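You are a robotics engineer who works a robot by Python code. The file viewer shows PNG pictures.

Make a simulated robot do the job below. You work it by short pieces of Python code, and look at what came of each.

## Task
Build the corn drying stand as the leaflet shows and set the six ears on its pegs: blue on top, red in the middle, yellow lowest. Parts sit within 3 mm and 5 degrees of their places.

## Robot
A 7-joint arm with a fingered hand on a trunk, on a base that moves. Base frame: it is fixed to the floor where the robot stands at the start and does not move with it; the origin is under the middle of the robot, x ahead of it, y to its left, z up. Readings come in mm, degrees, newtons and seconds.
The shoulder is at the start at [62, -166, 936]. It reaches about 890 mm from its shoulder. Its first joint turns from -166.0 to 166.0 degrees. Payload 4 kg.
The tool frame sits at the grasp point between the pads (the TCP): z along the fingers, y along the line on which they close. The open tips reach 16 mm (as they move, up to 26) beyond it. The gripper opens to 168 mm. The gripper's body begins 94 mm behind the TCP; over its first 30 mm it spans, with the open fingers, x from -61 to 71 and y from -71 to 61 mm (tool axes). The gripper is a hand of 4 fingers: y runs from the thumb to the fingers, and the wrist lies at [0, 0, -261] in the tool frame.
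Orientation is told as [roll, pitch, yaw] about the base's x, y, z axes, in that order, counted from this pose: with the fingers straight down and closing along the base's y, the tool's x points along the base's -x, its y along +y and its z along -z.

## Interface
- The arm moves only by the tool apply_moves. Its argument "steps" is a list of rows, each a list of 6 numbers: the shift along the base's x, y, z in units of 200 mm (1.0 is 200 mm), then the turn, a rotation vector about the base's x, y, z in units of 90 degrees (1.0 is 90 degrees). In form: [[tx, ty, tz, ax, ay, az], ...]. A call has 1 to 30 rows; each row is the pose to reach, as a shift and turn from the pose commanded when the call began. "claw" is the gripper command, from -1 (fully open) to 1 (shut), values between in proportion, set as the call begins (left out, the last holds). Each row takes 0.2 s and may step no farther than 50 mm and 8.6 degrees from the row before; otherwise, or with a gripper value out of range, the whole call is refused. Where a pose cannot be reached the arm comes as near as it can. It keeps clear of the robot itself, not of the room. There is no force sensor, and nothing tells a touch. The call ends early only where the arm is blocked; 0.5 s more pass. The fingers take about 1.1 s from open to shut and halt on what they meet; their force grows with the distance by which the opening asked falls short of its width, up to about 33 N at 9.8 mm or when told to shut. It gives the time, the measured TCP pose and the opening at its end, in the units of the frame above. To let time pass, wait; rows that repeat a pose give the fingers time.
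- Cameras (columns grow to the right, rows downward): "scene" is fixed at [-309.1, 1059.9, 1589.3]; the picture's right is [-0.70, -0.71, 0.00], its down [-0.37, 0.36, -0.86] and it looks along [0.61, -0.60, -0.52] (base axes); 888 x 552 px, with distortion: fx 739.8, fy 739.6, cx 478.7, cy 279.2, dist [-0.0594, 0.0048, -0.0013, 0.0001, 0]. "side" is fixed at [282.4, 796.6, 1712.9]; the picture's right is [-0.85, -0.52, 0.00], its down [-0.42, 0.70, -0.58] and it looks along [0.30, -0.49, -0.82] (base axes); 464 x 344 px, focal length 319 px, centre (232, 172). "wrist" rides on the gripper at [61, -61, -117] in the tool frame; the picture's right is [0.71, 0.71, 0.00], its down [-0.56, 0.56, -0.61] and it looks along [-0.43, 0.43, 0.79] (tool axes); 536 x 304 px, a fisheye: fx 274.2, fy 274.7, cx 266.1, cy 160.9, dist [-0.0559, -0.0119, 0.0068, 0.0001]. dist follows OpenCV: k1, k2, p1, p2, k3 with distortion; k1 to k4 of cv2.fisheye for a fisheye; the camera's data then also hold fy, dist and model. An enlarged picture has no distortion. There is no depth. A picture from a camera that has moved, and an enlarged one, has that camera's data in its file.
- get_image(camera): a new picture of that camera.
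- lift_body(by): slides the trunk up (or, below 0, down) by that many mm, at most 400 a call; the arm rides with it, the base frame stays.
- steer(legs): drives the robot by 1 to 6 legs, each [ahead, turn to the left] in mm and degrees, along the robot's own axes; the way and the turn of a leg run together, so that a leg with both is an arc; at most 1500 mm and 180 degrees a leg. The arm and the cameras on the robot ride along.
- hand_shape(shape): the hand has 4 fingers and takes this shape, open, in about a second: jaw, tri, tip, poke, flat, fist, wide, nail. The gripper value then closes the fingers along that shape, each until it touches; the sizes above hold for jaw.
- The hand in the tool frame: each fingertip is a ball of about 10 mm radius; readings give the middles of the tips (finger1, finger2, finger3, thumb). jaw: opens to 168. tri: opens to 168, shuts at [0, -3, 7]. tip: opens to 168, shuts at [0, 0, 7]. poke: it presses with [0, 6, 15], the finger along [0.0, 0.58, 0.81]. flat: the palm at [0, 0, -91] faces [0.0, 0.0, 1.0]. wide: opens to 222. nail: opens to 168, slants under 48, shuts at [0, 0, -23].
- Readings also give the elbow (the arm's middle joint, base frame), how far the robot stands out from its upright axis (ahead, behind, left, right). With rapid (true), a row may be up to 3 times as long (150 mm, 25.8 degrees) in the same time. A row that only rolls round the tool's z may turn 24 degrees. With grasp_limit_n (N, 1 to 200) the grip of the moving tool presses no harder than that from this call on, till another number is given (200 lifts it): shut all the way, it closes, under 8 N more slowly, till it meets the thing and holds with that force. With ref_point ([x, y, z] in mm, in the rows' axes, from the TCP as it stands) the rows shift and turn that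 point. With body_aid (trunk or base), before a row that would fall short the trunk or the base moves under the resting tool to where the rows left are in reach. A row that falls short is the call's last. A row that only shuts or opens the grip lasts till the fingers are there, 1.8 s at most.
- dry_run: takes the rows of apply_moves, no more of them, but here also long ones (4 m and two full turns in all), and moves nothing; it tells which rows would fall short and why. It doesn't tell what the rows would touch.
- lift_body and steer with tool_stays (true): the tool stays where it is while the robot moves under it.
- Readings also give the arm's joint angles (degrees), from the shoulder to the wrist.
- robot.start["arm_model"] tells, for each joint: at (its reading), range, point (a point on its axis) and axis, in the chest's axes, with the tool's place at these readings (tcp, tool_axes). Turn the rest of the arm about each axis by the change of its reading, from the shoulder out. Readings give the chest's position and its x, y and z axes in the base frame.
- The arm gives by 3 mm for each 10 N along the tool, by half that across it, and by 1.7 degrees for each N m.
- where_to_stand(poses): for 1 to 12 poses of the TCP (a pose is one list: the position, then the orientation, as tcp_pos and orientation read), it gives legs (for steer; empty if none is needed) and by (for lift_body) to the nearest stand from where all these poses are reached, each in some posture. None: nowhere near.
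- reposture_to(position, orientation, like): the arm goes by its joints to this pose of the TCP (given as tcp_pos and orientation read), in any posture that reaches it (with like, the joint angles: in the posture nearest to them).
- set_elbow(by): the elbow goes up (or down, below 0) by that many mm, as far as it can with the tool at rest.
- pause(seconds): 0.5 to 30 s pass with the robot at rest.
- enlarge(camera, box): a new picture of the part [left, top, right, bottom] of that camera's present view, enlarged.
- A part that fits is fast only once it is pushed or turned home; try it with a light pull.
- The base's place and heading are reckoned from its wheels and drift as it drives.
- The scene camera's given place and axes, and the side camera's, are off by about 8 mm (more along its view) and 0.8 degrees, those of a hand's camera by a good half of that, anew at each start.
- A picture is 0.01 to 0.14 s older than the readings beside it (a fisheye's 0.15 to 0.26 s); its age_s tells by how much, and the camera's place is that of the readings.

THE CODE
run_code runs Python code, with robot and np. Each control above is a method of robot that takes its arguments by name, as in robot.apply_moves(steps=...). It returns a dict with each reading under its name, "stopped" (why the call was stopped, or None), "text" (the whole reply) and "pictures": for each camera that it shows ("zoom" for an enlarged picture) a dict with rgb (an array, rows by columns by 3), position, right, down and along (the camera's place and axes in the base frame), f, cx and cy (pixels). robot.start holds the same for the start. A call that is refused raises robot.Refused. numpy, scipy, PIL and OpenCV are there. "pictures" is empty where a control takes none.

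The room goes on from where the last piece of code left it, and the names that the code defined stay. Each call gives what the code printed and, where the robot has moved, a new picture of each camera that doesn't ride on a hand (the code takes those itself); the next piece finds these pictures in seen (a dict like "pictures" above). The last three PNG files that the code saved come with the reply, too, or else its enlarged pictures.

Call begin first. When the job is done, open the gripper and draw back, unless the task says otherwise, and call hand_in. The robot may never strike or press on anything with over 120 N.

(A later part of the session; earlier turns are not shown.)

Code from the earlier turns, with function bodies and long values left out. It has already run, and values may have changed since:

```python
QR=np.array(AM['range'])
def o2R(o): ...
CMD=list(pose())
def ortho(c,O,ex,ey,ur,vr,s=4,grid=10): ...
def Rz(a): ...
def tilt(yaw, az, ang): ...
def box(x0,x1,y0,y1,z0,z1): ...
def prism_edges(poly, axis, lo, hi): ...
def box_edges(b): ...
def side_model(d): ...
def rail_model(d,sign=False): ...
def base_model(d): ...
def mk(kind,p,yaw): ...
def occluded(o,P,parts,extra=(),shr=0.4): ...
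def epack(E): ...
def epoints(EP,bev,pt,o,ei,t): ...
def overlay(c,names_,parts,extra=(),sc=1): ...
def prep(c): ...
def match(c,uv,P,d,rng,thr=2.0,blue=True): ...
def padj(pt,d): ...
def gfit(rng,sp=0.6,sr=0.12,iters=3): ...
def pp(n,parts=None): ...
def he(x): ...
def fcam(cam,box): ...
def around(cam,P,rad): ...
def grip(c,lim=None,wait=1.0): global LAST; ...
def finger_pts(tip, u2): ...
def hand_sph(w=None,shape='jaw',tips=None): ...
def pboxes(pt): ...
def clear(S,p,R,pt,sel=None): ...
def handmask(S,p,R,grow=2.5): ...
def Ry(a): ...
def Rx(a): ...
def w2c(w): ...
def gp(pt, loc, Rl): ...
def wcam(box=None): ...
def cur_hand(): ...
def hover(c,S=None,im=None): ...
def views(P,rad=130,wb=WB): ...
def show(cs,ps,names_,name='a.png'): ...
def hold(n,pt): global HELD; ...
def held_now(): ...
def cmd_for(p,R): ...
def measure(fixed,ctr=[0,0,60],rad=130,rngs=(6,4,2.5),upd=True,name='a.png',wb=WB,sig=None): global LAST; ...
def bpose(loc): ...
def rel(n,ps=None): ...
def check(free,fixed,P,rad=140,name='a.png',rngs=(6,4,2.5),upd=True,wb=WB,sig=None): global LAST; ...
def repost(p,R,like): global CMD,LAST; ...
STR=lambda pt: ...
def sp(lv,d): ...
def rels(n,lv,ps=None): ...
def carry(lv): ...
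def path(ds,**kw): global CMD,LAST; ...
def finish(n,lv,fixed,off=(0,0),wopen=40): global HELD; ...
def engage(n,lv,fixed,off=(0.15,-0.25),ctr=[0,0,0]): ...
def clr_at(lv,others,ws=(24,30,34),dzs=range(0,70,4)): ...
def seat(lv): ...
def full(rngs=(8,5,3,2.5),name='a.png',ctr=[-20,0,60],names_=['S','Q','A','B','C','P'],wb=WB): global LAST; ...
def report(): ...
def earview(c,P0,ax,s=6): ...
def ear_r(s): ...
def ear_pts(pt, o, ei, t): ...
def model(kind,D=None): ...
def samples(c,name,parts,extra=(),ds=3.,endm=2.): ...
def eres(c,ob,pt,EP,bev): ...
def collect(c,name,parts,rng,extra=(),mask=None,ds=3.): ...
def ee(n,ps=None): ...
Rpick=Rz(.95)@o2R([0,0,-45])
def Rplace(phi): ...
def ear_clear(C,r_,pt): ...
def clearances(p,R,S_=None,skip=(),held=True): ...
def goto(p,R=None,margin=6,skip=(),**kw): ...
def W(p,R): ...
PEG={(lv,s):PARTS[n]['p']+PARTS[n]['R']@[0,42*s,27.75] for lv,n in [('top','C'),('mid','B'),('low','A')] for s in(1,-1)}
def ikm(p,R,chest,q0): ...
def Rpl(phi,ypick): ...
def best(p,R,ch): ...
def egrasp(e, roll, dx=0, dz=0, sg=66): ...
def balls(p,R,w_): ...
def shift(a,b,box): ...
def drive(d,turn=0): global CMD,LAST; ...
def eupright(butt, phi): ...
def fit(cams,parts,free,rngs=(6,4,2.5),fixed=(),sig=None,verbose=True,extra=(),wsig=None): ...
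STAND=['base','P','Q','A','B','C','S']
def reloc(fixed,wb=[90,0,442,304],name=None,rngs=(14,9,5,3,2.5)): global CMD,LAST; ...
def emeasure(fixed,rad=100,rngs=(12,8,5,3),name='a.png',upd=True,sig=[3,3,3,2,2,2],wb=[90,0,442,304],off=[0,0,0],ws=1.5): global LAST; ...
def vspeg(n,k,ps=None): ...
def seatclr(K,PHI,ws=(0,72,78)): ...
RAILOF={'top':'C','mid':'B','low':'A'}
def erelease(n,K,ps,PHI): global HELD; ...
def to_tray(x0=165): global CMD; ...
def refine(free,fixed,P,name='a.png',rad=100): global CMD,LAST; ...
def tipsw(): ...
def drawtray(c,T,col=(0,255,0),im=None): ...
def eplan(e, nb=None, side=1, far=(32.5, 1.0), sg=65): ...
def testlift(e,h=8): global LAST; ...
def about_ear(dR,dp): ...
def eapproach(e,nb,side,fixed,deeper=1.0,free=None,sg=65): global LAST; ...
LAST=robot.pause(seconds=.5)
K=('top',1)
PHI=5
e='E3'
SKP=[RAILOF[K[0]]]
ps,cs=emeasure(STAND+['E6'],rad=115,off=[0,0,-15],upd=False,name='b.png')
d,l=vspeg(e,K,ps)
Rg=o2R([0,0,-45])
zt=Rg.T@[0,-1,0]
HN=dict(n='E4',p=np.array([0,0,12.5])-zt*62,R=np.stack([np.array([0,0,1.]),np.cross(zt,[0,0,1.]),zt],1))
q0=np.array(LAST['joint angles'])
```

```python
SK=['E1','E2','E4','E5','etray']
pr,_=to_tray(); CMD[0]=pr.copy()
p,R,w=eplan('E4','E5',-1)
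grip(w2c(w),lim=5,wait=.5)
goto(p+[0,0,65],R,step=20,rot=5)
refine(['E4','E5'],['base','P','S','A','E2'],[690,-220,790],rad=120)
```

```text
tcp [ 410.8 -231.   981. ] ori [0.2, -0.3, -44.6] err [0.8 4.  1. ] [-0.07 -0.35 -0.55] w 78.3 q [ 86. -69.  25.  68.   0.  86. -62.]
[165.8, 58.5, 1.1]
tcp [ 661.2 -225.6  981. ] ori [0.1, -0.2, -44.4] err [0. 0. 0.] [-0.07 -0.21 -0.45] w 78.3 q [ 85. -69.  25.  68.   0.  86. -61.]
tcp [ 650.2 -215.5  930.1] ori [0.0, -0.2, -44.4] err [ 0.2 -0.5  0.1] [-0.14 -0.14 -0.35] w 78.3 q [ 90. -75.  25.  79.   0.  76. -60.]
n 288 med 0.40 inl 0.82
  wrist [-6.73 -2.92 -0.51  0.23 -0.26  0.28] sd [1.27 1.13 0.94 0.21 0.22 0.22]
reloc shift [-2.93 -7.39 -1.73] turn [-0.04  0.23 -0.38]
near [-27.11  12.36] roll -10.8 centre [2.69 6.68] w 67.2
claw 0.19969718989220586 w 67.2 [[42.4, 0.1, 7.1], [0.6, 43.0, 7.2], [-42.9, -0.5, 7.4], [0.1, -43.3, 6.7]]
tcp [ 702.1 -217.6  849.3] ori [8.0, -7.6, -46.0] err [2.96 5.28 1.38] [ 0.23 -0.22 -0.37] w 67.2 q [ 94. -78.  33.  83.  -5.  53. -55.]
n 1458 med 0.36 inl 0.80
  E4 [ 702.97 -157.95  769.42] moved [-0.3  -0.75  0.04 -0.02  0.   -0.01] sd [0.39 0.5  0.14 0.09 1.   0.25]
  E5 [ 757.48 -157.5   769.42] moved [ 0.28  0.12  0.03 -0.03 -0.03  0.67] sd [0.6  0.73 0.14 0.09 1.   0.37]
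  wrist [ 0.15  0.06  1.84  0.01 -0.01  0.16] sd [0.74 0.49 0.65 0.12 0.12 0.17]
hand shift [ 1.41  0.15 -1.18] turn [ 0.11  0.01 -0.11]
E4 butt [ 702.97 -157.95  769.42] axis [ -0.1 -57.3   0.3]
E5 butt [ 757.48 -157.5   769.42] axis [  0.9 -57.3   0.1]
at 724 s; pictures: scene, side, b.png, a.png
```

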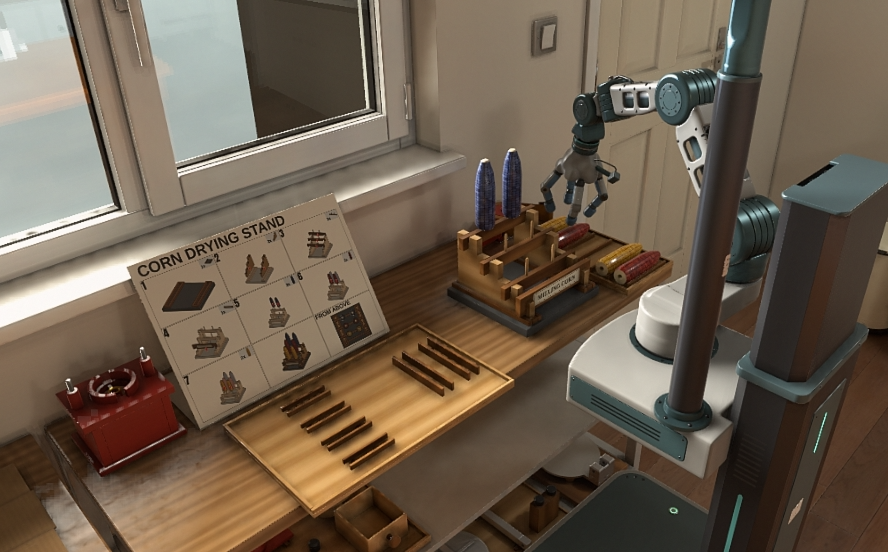

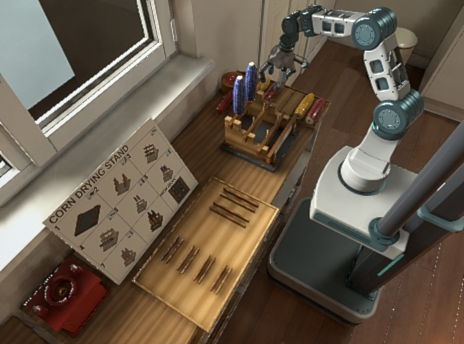

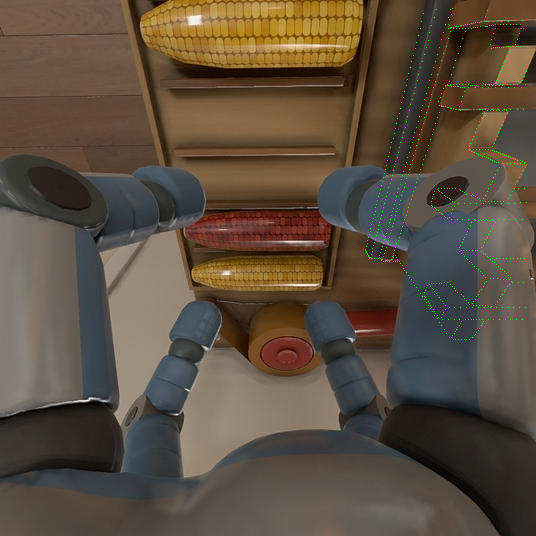

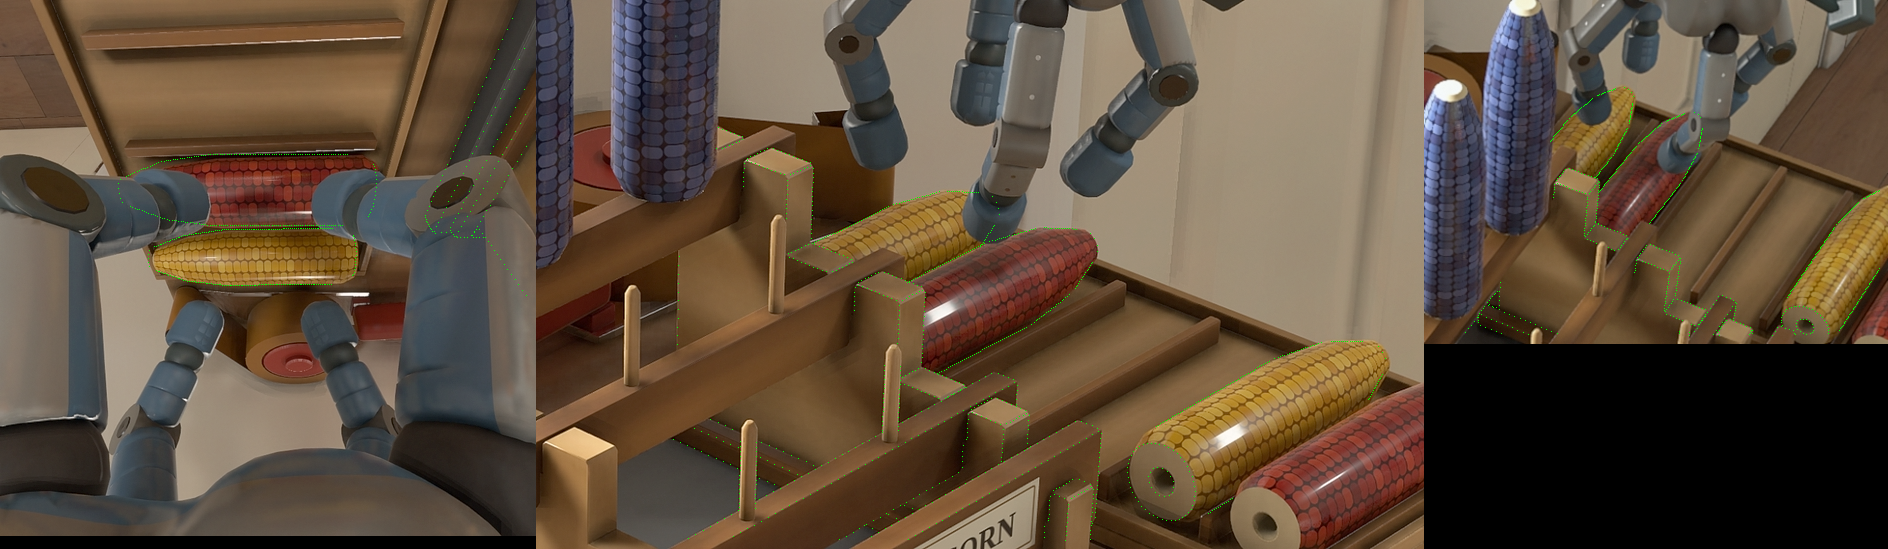

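```python
eapproach('E4','E5',-1,['base','P','S','A','E2'],deeper=1.5,sg=67)
grip(1,lim=5,wait=1); grip(1,lim=10,wait=.5); print(tipsw())
testlift('E4')
```

```text
near [-27.79  10.76] roll -9.2 centre [2.36 5.88] w 67.8
n 829 med 0.36 inl 0.87
  E4 [ 702.3  -158.02  769.4 ] moved [-0.67 -0.07 -0.02  0.01  0.01  0.64] sd [0.47 0.58 0.14 0.09 1.   0.33]
  E5 [ 757.4  -156.15  769.42] moved [-0.07  1.36 -0.01  0.    0.    0.35] sd [0.95 1.   0.14 0.1  1.   0.55]
  wrist [-1.26 -0.03 -2.7  -0.02 -0.02  0.09] sd [1.02 0.38 0.61 0.11 0.12 0.17]
hand shift [-1.99 -1.29  1.82] turn [ 0.06 -0.02 -0.08]
E4 butt [ 702.3  -158.02  769.4 ] axis [  0.6 -57.3   0.2]
E5 butt [ 757.4  -156.15  769.42] axis [  1.2 -57.3   0.1]
near [-27.93  10.39] roll -8.8 centre [2.29 5.7 ] w 67.9
tcp [ 703.3 -217.9  781.6] ori [6.5, -6.3, -45.2] err [3.78 7.84 1.09] [ 0.11 -0.2  -0.39] w 67.4 q [ 93. -77.  40.  85.  -3.  46. -57.]
[[ 670.91 -195.28  768.69]
 [ 730.1  -193.92  777.79]
 [ 731.06 -255.86  778.25]
 [ 670.68 -255.88  768.96]]
claw 1 w 59.6 [[38.9, 0.6, 6.7], [-0.1, 40.5, 5.9], [-41.5, -0.1, 6.2], [0.2, -36.1, 6.3]]
claw 1 w 59.4 [[38.9, 0.6, 6.7], [0.3, 39.5, 6.4], [-40.1, 0.1, 6.8], [0.0, -34.6, 4.7]]
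[[ 673.67 -197.37  769.52]
 [ 727.77 -196.63  778.23]
 [ 729.08 -253.05  777.94]
 [ 676.46 -249.74  771.89]]
tcp [ 703.2 -217.7  787.8] ori [6.4, -6.4, -45.2] err [ 3.68  8.04 -0.71] [-0.03 -0.21 -0.4 ] w 58.5 q [ 92. -77.  39.  85.  -3.  47. -57.]
((0.15359132576121226, -0.9345454238972053), 0.543670364368109) ((0.006201047775192592, -0.055154730893207216), 0.7924727849018427)
58.9 [[37.7, 0.4, 6.2], [0.2, 38.5, 5.7], [-38.6, -0.1, 5.8], [0.0, -34.6, 4.7]]
at 736 s; pictures: scene, side, a.png, b.png
```

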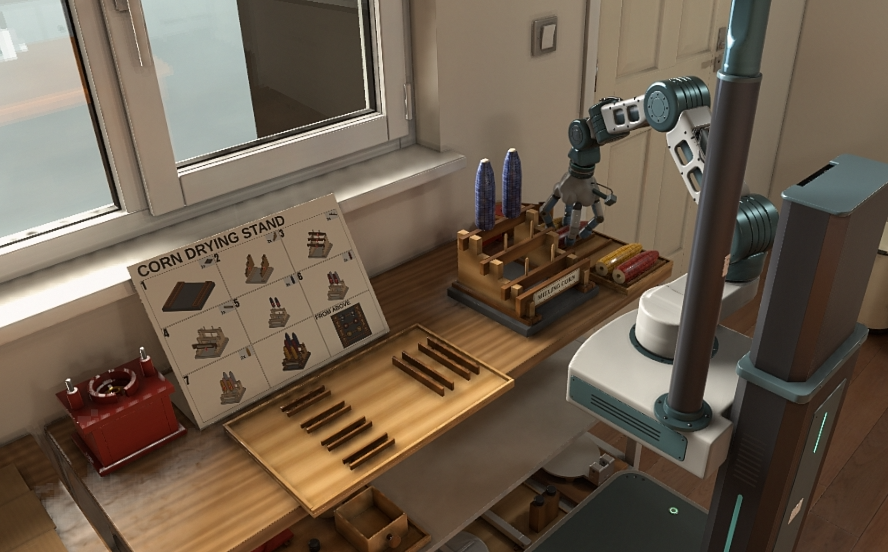

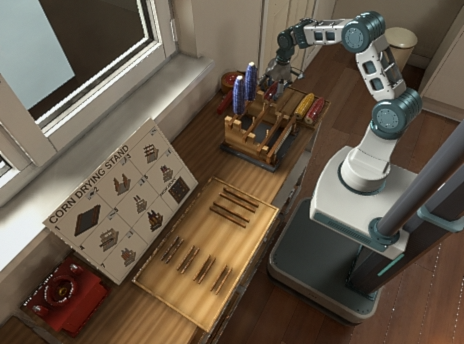

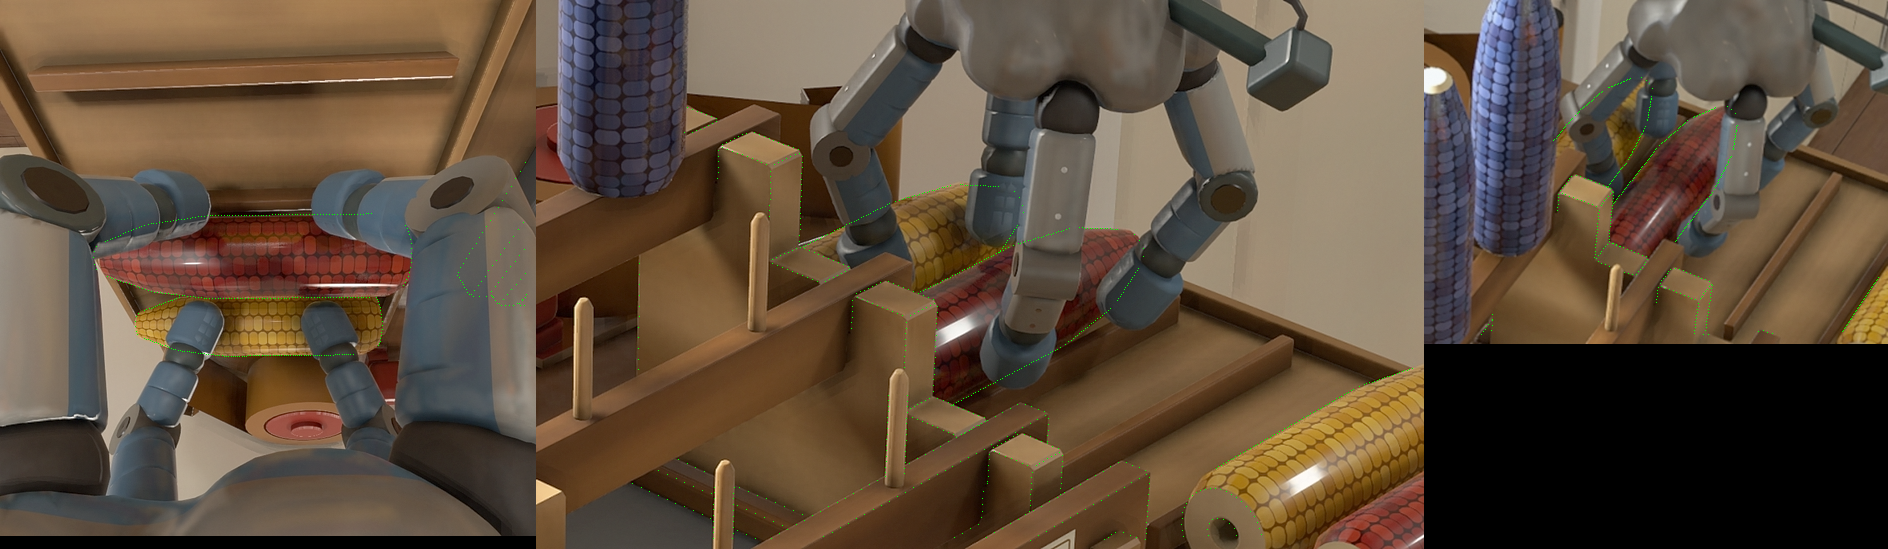

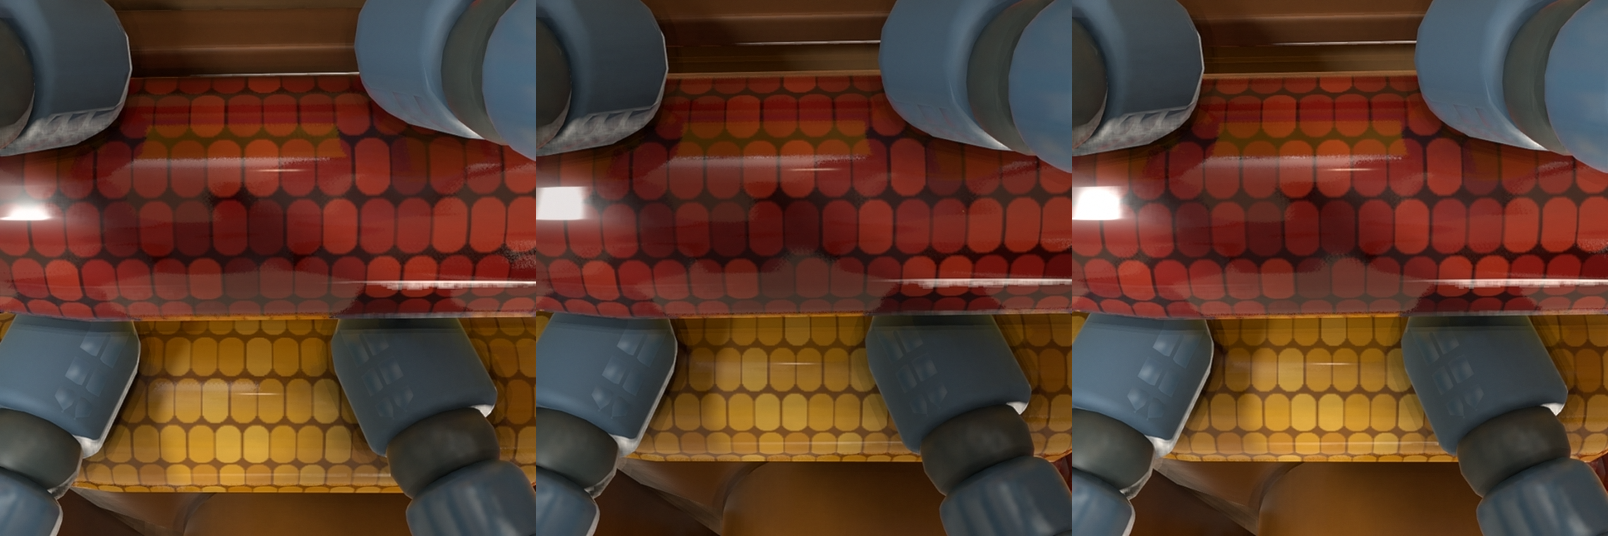

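```python
e='E4'; K=('mid',-1); PHI=5
goto(CMD[0]+[0,0,32],step=8,skip=SK,margin=0,quiet=True)
goto([685,-228,880],Rpick,step=15,rot=4,margin=5,quiet=True)
goto([660,-235,960],Rpick,step=20,margin=10)
ps,cs=emeasure(['C','B'],name='b.png')
drive(-315)
goto(*eupright([530,-25,945],PHI),step=30,rot=7,margin=15)
pr,_=reloc(STAND+['E3','E6'],name='a.png'); print(pr-CMD[0])
```

```text
tcp [ 664.4 -227.6  959.4] ori [0.1, -0.4, -44.5] err [ 4.4  7.4 -0.6] [-0.21 -0.36 -0.45] w 58.6 q [ 84. -67.  24.  73.  -0.  82. -61.]
n 338 med 0.33 inl 0.87
  E4 [ 658.76 -166.89  946.34] moved [-1.85  0.4  -2.18 -0.19 -0.   -0.05] sd [0.55 0.8  0.48 0.26 2.   0.3 ]
  wrist [-0.04 -1.32  2.36 -0.07 -0.09  0.25] sd [1.05 0.55 0.89 0.18 0.18 0.17]
in hand: s at TCP 67.5 axis point [ 0.13 -0.27 12.95] tips [35.4, 38.5, 39.2, 34.8]
[-144.0, 48.8, 1.3]
tcp [ 349.6 -230.8  960. ] ori [0.1, -0.3, -44.3] err [0. 0. 0.] [-0.14 -0.29 -0.45] w 58.2 q [ 84. -67.  24.  73.  -0.  82. -61.]
tcp [ 517.6  -27.9 1011.3] ori [-89.4, -45.6, 94.7] err [ 0.68 -1.36 -1.44] [0.61 0.05 0.12] w 57.9 q [  88. -101.   25.  119.   16.  -52. -122.]
n 510 med 0.42 inl 0.85
  wrist [ 0.59 -5.08 -7.79  0.66 -0.2   0.4 ] sd [1.23 0.84 0.74 0.16 0.21 0.15]
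reloc shift [ -1.13 -10.28  -0.1 ] turn [ 0.43  0.12 -0.66]
[ -1.13 -10.28  -0.1 ]
at 748 s; pictures: scene, side, b.png, a.png
```

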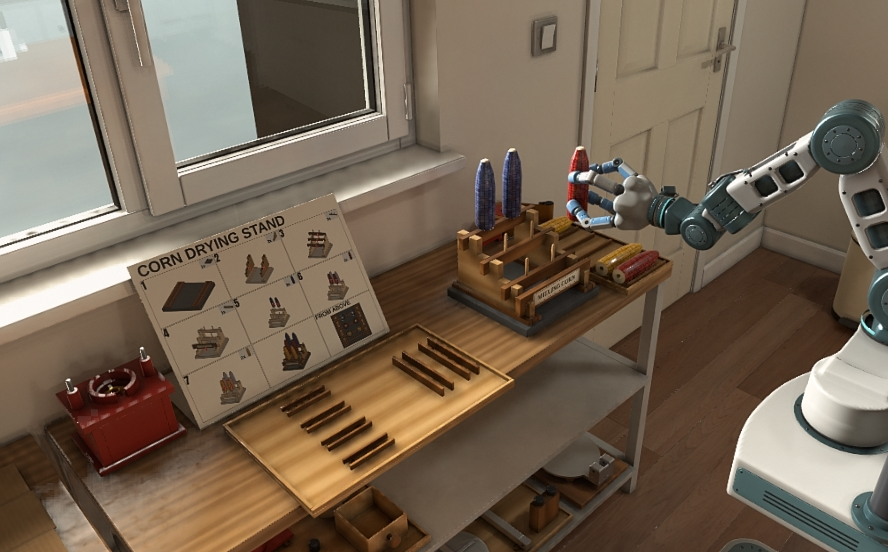

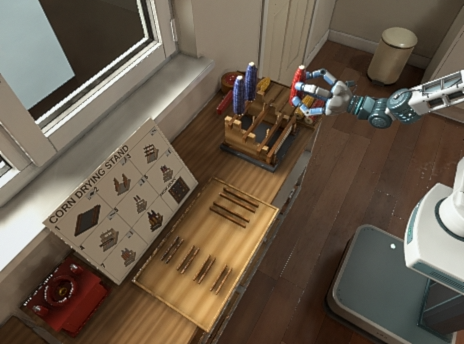

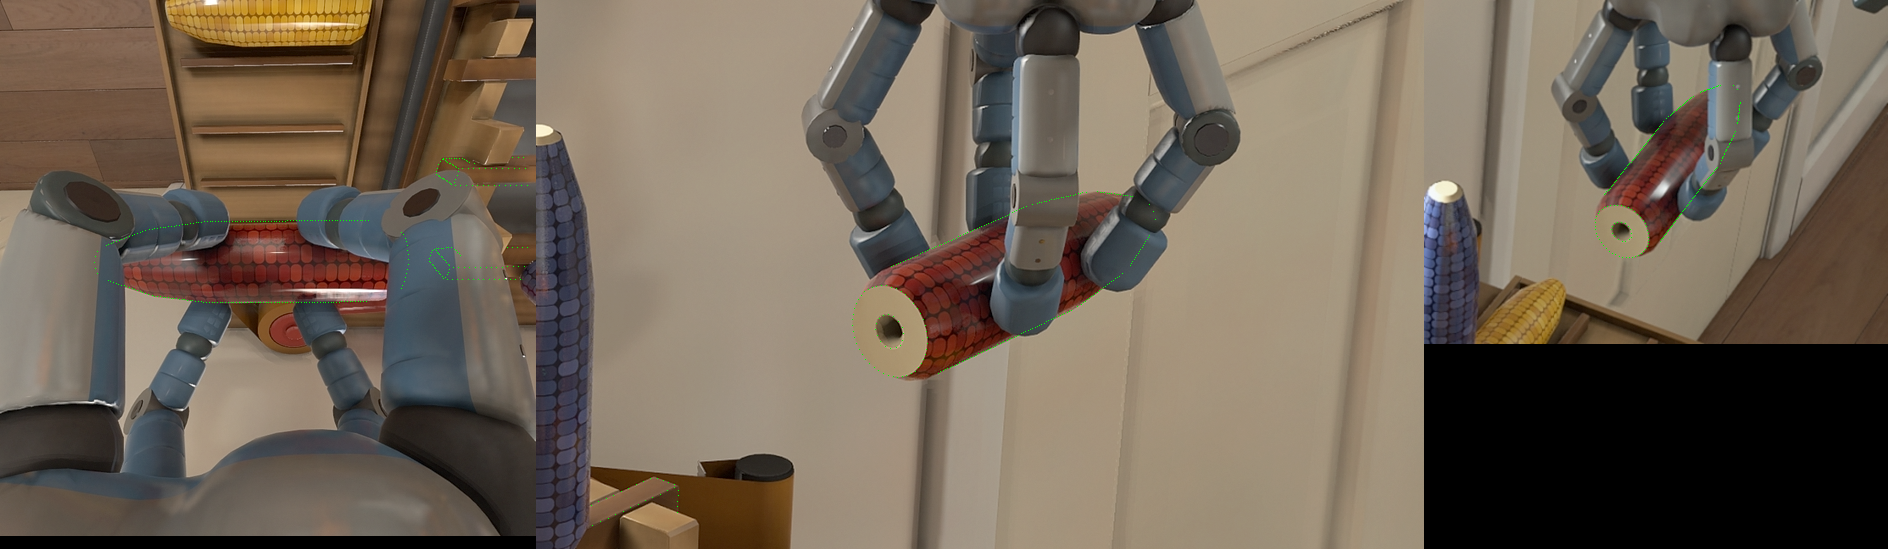

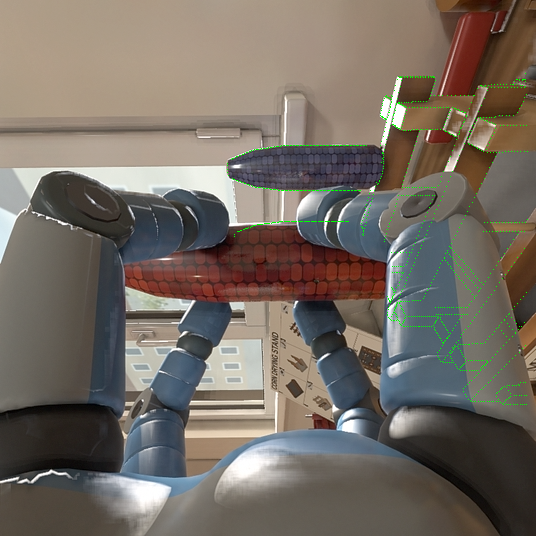

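```python
CMD[0]=CMD[0]+(pr-CMD[0])*0.95
FIX=STAND+['E3','E6']
goto(*eupright(PEG[K]+[-30,0,70],PHI),step=20,margin=10,quiet=True)
goto(*eupright(PEG[K]+[-3,0,54],PHI),step=8,margin=8)
ps,cs=emeasure(FIX,rad=115,off=[0,0,-15]); vspeg(e,K); seatclr(K,PHI)
```

```text
tcp [625.  -16.2 984. ] ori [-89.3, -45.6, 94.7] err [ 2.02  8.92 -0.35] [0.61 0.12 0.2 ] w 57.9 q [  75.  -86.   39.   99.   10.  -48. -127.]
n 1900 med 0.40 inl 0.84
  E4 [636.8  -25.36 915.87] moved [ 0.74 -1.77 -0.74 -0.67 -0.03 -0.  ] sd [0.31 0.38 0.31 0.23 0.19 2.  ]
  wrist [ 0.15 -1.33 -1.69  0.35 -0.24  0.41] sd [0.68 0.56 0.44 0.14 0.16 0.12]
in hand: s at TCP 68.3 axis point [ 0.85 -1.01 13.57] tips [35.4, 38.5, 39.6, 34.4]
E4 vs peg [-2.26 -1.77 53.26] lean [-0.03  0.67]
0 {'P': 19.5, 'B': 11.3}
72 {'P': 15.9, 'A': 24.3, 'B': 17.6}
78 {'P': 14.8, 'A': 23.1, 'B': 19.6}
at 752 s; pictures: scene, side, a.png
```

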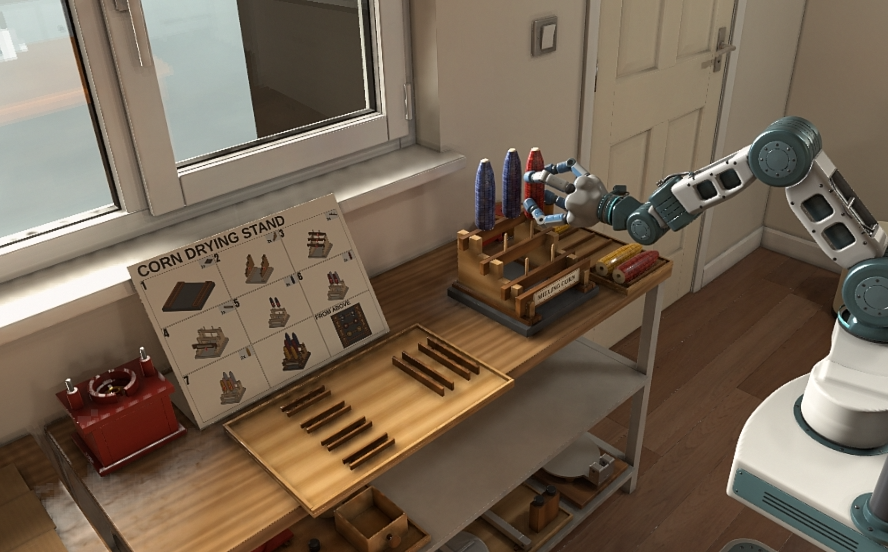

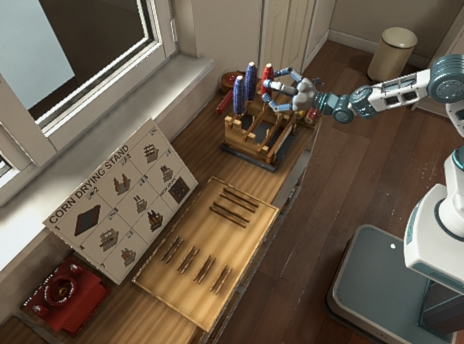

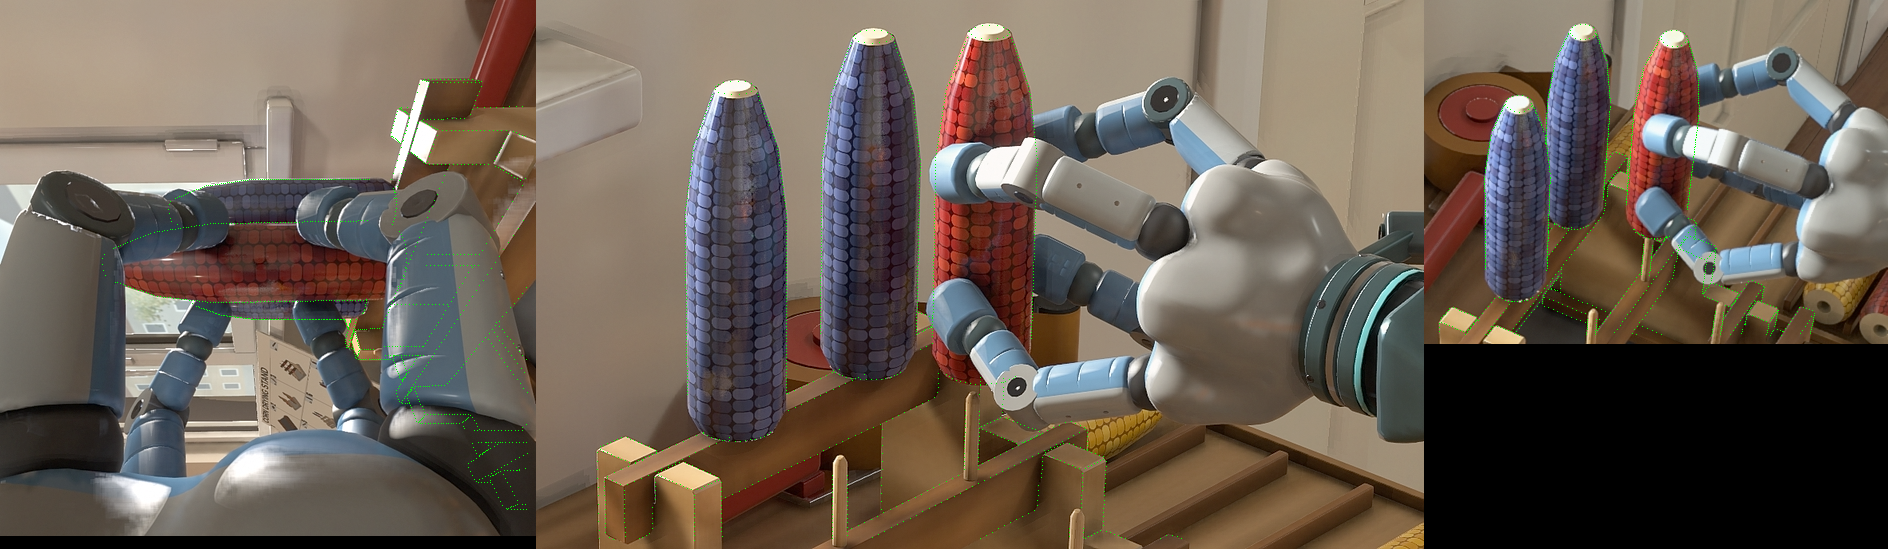

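```python
def ethread(e,K,PHI,FIX):
    SKP=[RAILOF[K[0]]]
    goto(*eupright(PEG[K]+[0,0,45],PHI),step=4,skip=SKP,quiet=True)
    ps,cs=emeasure(FIX,rad=115,off=[0,0,-15],name=None); d,l=vspeg(e,K)
    assert np.hypot(*d[:2])<1.8 and d[2]>41
    goto(*eupright(PEG[K]+[0,0,42.5],PHI),step=2,skip=SKP,quiet=True)
    goto(*eupright(PEG[K]+[0,0,24],PHI),step=2,skip=SKP)
    ps,cs=emeasure(FIX,rad=115,off=[0,0,-15],upd=False); d,l=vspeg(e,K,ps)
    return d
def eseat(e,K,PHI,FIX,z=0.3):
    SKP=[RAILOF[K[0]]]
    goto(*eupright(PEG[K]+[0,0,7],PHI),step=3,skip=SKP,quiet=True,margin=3)
    goto(*eupright(PEG[K]+[0,0,z],PHI),step=1.5,skip=SKP,margin=3)
    ps,cs=emeasure(FIX,rad=115,off=[0,0,-15],upd=False,name='b.png'); d,l=vspeg(e,K,ps)
    assert d[2]<2
    return ps
d=ethread(e,K,PHI,FIX)
```

```text
n 1961 med 0.38 inl 0.84
  E4 [639.36 -23.78 907.45] moved [ 0.3  -0.19 -0.16 -0.37 -0.35 -0.  ] sd [0.29 0.35 0.31 0.22 0.17 2.  ]
  wrist [-0.2  -1.05 -1.92  0.28 -0.12  0.13] sd [0.67 0.56 0.42 0.14 0.16 0.12]
in hand: s at TCP 68.5 axis point [ 0.61 -0.88 13.47] tips [35.4, 38.5, 39.6, 34.4]
E4 vs peg [ 0.3  -0.19 44.84] lean [-0.35  0.37]
tcp [627.6 -16.3 954.7] ori [-89.2, -46.3, 94.5] err [ 2.2   8.1  -0.66] [ 0.26 -0.14  0.08] w 58.1 q [  74.  -85.   44.   99.   11.  -51. -125.]
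n 2111 med 0.38 inl 0.86
  E4 [639.11 -24.06 886.4 ] moved [ 0.05 -0.47 -0.21  0.01  0.02 -0.  ] sd [0.3  0.35 0.3  0.22 0.18 2.  ]
  wrist [-0.16 -1.39 -2.12  0.31 -0.1   0.19] sd [0.61 0.5  0.35 0.13 0.15 0.11]
in hand: s at TCP 68.7 axis point [ 0.95 -1.22 13.5 ] tips [35.4, 38.5, 39.6, 34.4]
E4 vs peg [ 0.05 -0.47 23.79] lean [ 0.02 -0.01]
at 757 s; pictures: scene, side, a.png
```

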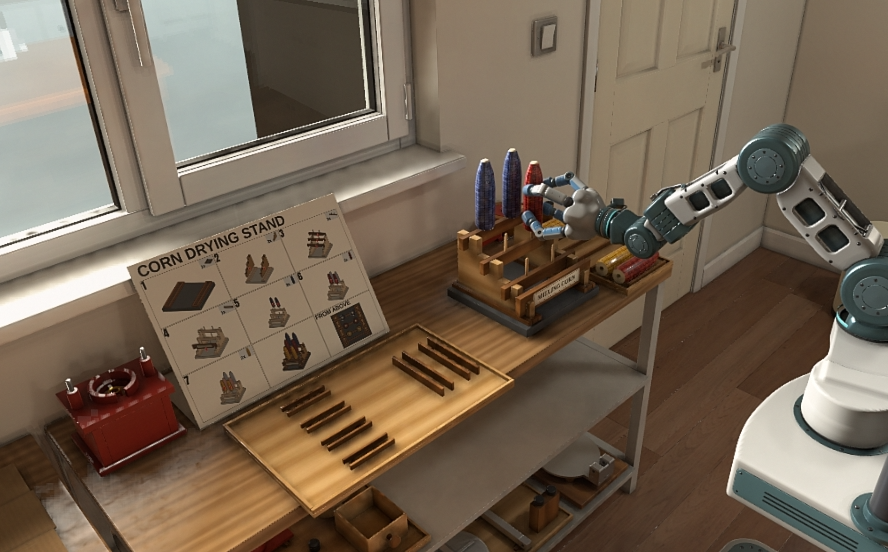

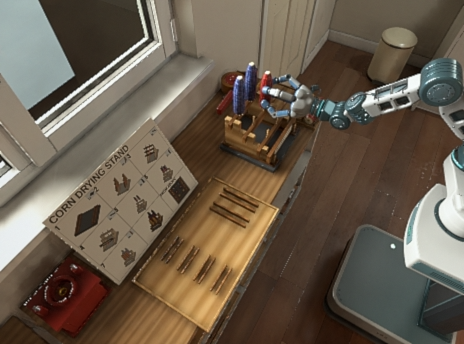

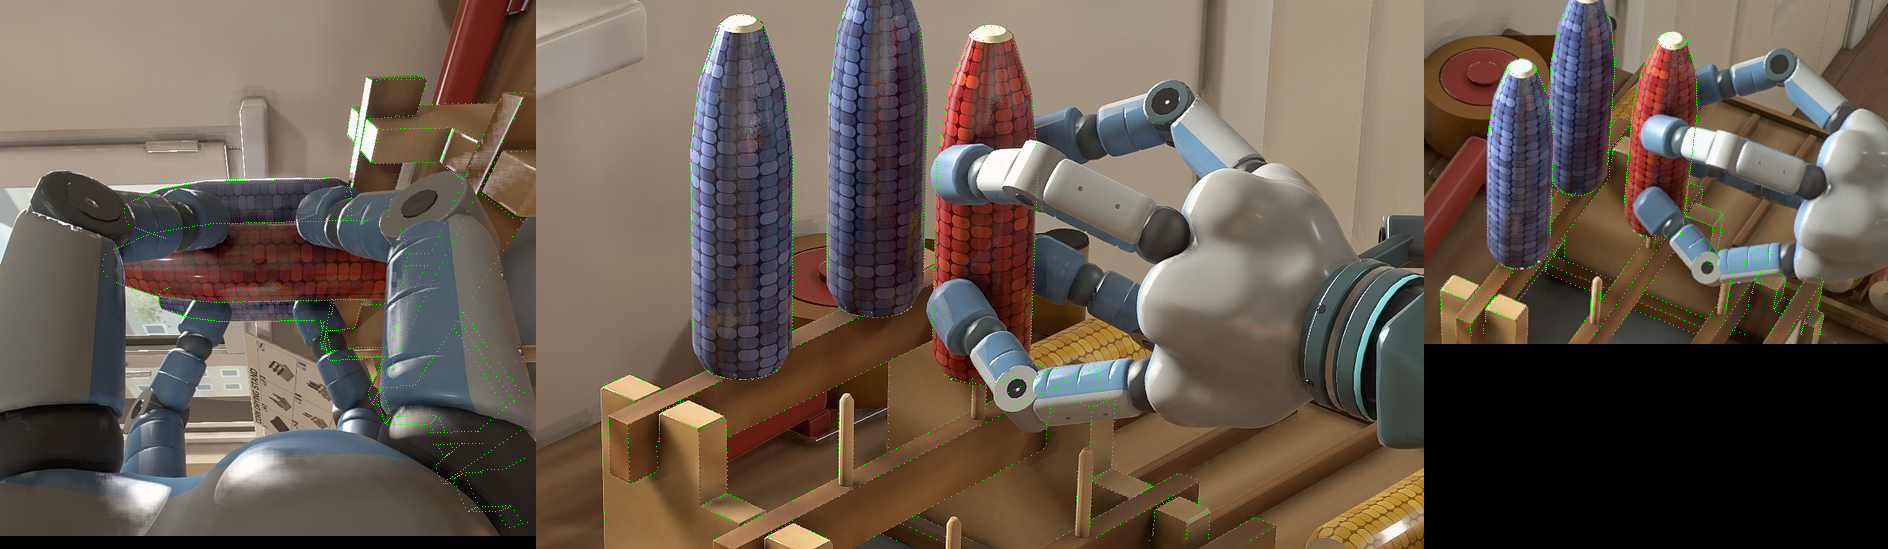

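```python
ps=eseat(e,K,PHI,FIX,z=0)
erelease(e,K,ps,PHI)
```

```text
tcp [627.2 -15.5 931.5] ori [-89.1, -46.3, 94.7] err [1.8  8.9  0.14] [ 0.26 -0.07  0.35] w 58.0 q [  74.  -84.   47.   98.   12.  -54. -124.]
n 2323 med 0.37 inl 0.86
  E4 [639.16 -23.62 863.29] moved [ 0.1  -0.03  0.67  0.21  0.18 -0.  ] sd [0.3  0.35 0.29 0.22 0.19 2.  ]
  wrist [-0.75 -1.2  -1.65  0.42 -0.16  0.23] sd [0.52 0.41 0.35 0.11 0.13 0.11]
in hand: s at TCP 67.8 axis point [ 0.85 -1.07 13.76] tips [35.4, 38.5, 39.3, 34.4]
E4 vs peg [ 0.1  -0.03  0.67] lean [ 0.18 -0.21]
claw 0.0714285714285714 w 78.0 [[48.9, -0.4, 5.5], [-0.2, 49.0, 7.3], [-49.1, 0.4, 7.2], [-0.3, -48.0, 7.5]]
tcp [522.2 -23.7 976.6] ori [-89.1, -46.3, 94.4] err [ 1.4   9.85 -1.26] [ 0.26 -0.07  0.05] w 78.0 q [  85.  -99.   29.  120.   20.  -56. -117.]
n 2380 med 0.34 inl 0.88
  E4 [638.67 -23.8  862.96] moved [-0.49 -0.18 -0.32  0.1   0.02  0.  ] sd [0.3  0.33 0.24 0.2  0.18 1.  ]
  wrist [-0.   -0.51 -0.23  0.4  -0.14  0.17] sd [0.38 0.37 0.33 0.07 0.07 0.08]
E4 vs peg [-0.39 -0.22  0.35] lean [ 0.2 -0.3]
at 769 s; pictures: scene, side, b.png, a.png
```

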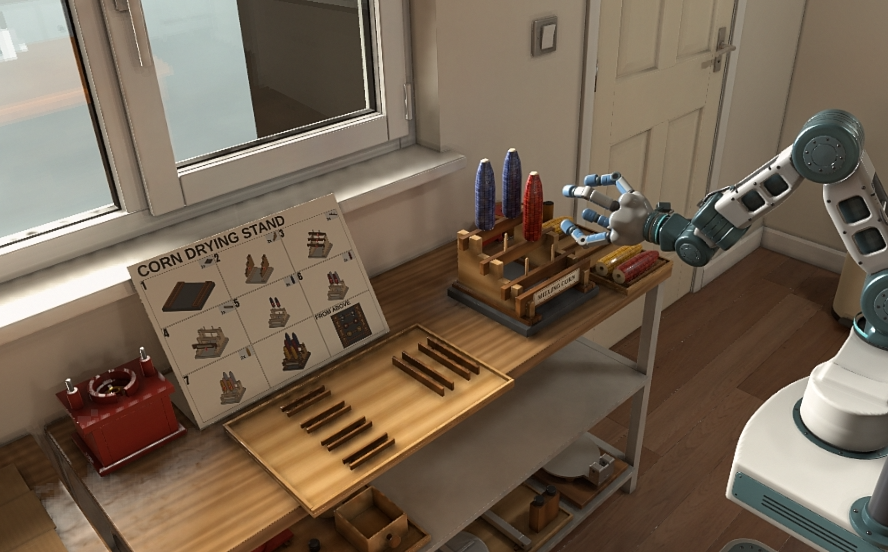

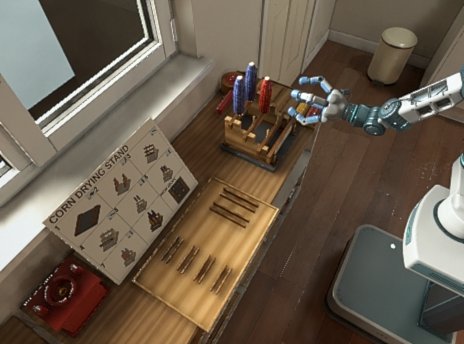

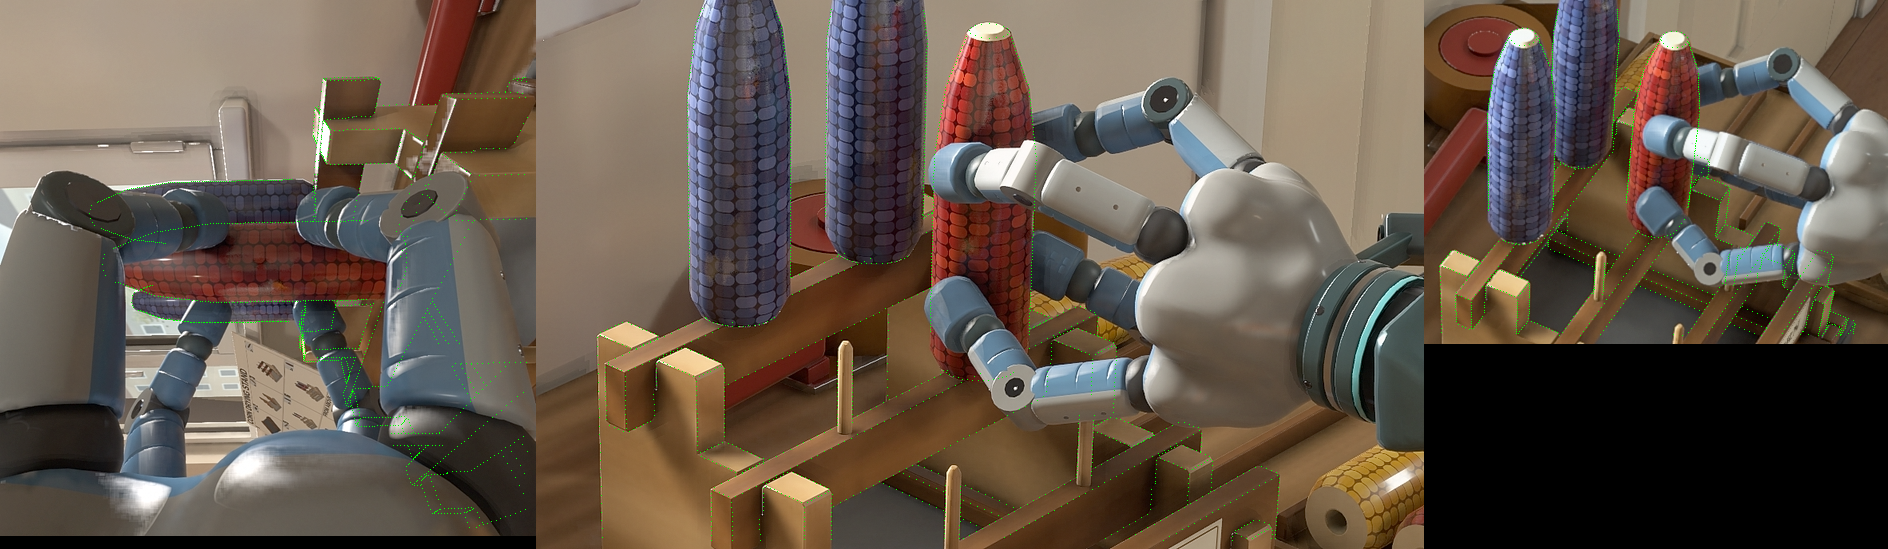

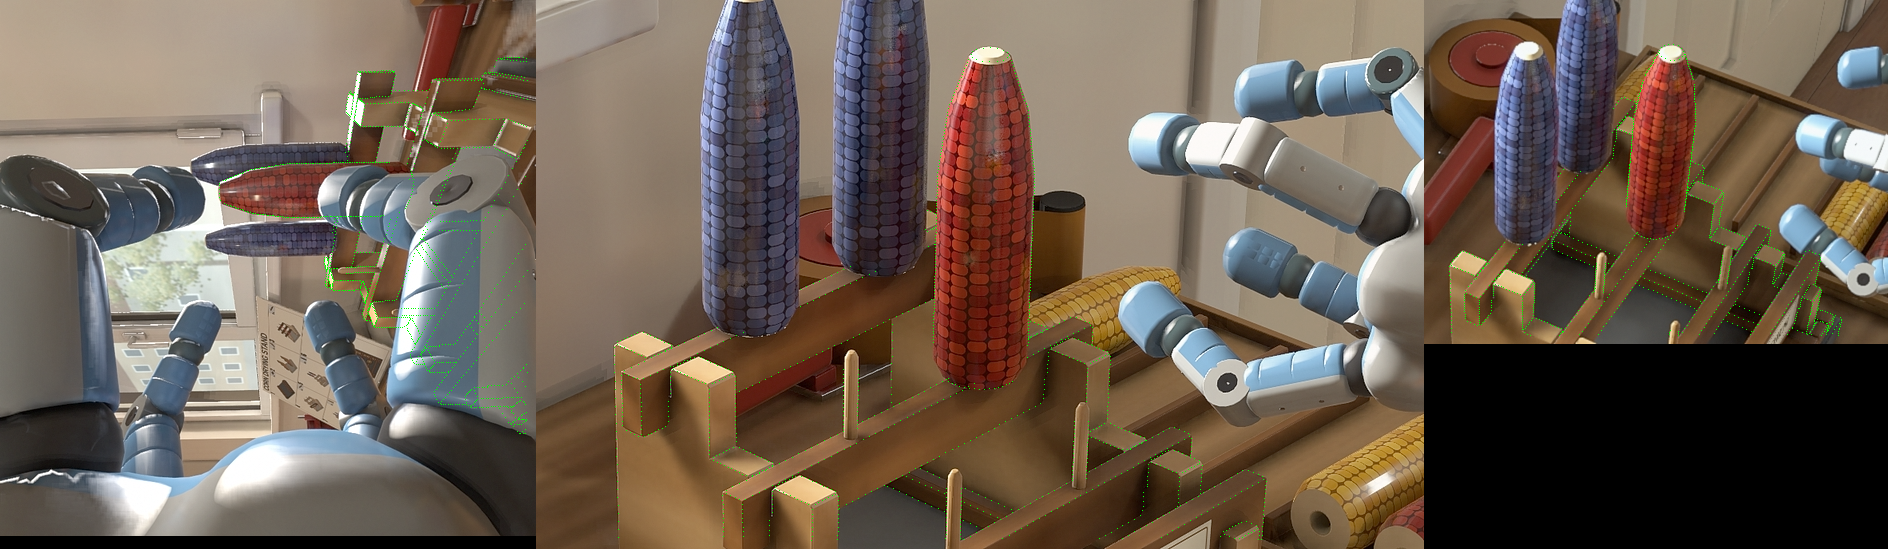

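```python
SK=['E1','E2','E5','etray']
def to_tray(x0=165,xh=650):
    global CMD
    goto([LAST['robot x, y, heading'][0]+495,-240,980],Rpick,step=30,rot=7,margin=15)
    drive(x0-LAST['robot x, y, heading'][0])
    goto([xh,-215,930],Rz(.95)@o2R([0,0,-45]),margin=15)
    p,R=reloc(['base','P','S','A','B','C'],name='b.png'); return p,R
pr,_=to_tray(80,590); CMD[0]=pr.copy()
p,R,w=eplan('E2','E1',1)
grip(w2c(w),lim=5,wait=.5)
goto(p+[0,0,65],R,step=20,rot=5)
refine(['E1','E2'],['base','P','S','A'],[540,-220,790],rad=120)
```

```text
tcp [ 351.9 -230.6  978.8] ori [-0.1, -0.4, -44.4] err [ 0.9  9.4 -1.2] [-0.35 -0.22 -0.35] w 78.0 q [ 84. -67.  24.  68.   4.  87. -65.]
[78.9, 57.5, 1.2]
tcp [ 575.7 -225.3  979. ] ori [0.0, -0.4, -44.3] err [0. 0. 0.] [-0.28 -0.29 -0.15] w 78.0 q [ 83. -67.  24.  68.   4.  87. -65.]
tcp [ 590.5 -214.2  928.7] ori [-0.1, -0.4, -44.3] err [ 0.5  0.8 -1.3] [-0.35 -0.22 -0.25] w 78.0 q [ 84. -70.  28.  73.   1.  79. -60.]
n 345 med 0.55 inl 0.74
  wrist [-1.52 -1.26 -0.91  0.11 -0.17  0.18] sd [1.5  1.34 1.48 0.21 0.24 0.22]
reloc shift [-1.74 -1.94 -0.22] turn [-0.02  0.11 -0.24]
near [-25.19  15.92] roll 14.5 centre [3.65 8.46] w 65.7
claw 0.21819962935059256 w 66.8 [[42.1, 0.6, 7.3], [0.1, 42.4, 5.4], [-42.6, 0.6, 6.2], [-0.1, -41.6, 6.3]]
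tcp [ 551.3 -223.   850.1] ori [-10.3, 9.7, -44.9] err [1.05 0.45 0.83] [-0.31 -0.4   0.32] w 66.9 q [ 79. -66.  36.  78.  18.  79. -74.]
n 1663 med 0.41 inl 0.85
  E1 [ 495.69 -157.45  769.5 ] moved [ 1.77  1.03  0.06 -0.07 -0.07 -0.25] sd [0.19 0.28 0.13 0.08 1.   0.11]
  E2 [ 544.15 -158.7   769.21] moved [-0.17 -0.86  0.02 -0.02 -0.02 -0.18] sd [0.21 0.3  0.14 0.08 1.   0.15]
  wrist [ 1.56 -2.43  7.22  0.01  0.01  0.06] sd [0.72 0.57 0.83 0.12 0.11 0.17]
hand shift [ 0.67  1.6  -7.6 ] turn [ 0.04  0.01 -0.05]
E1 butt [ 495.69 -157.45  769.5 ] axis [  0.5 -57.3   0.1]
E2 butt [ 544.15 -158.7   769.21] axis [  0.5 -57.3   0.1]
at 780 s; pictures: scene, side, b.png, a.png
```

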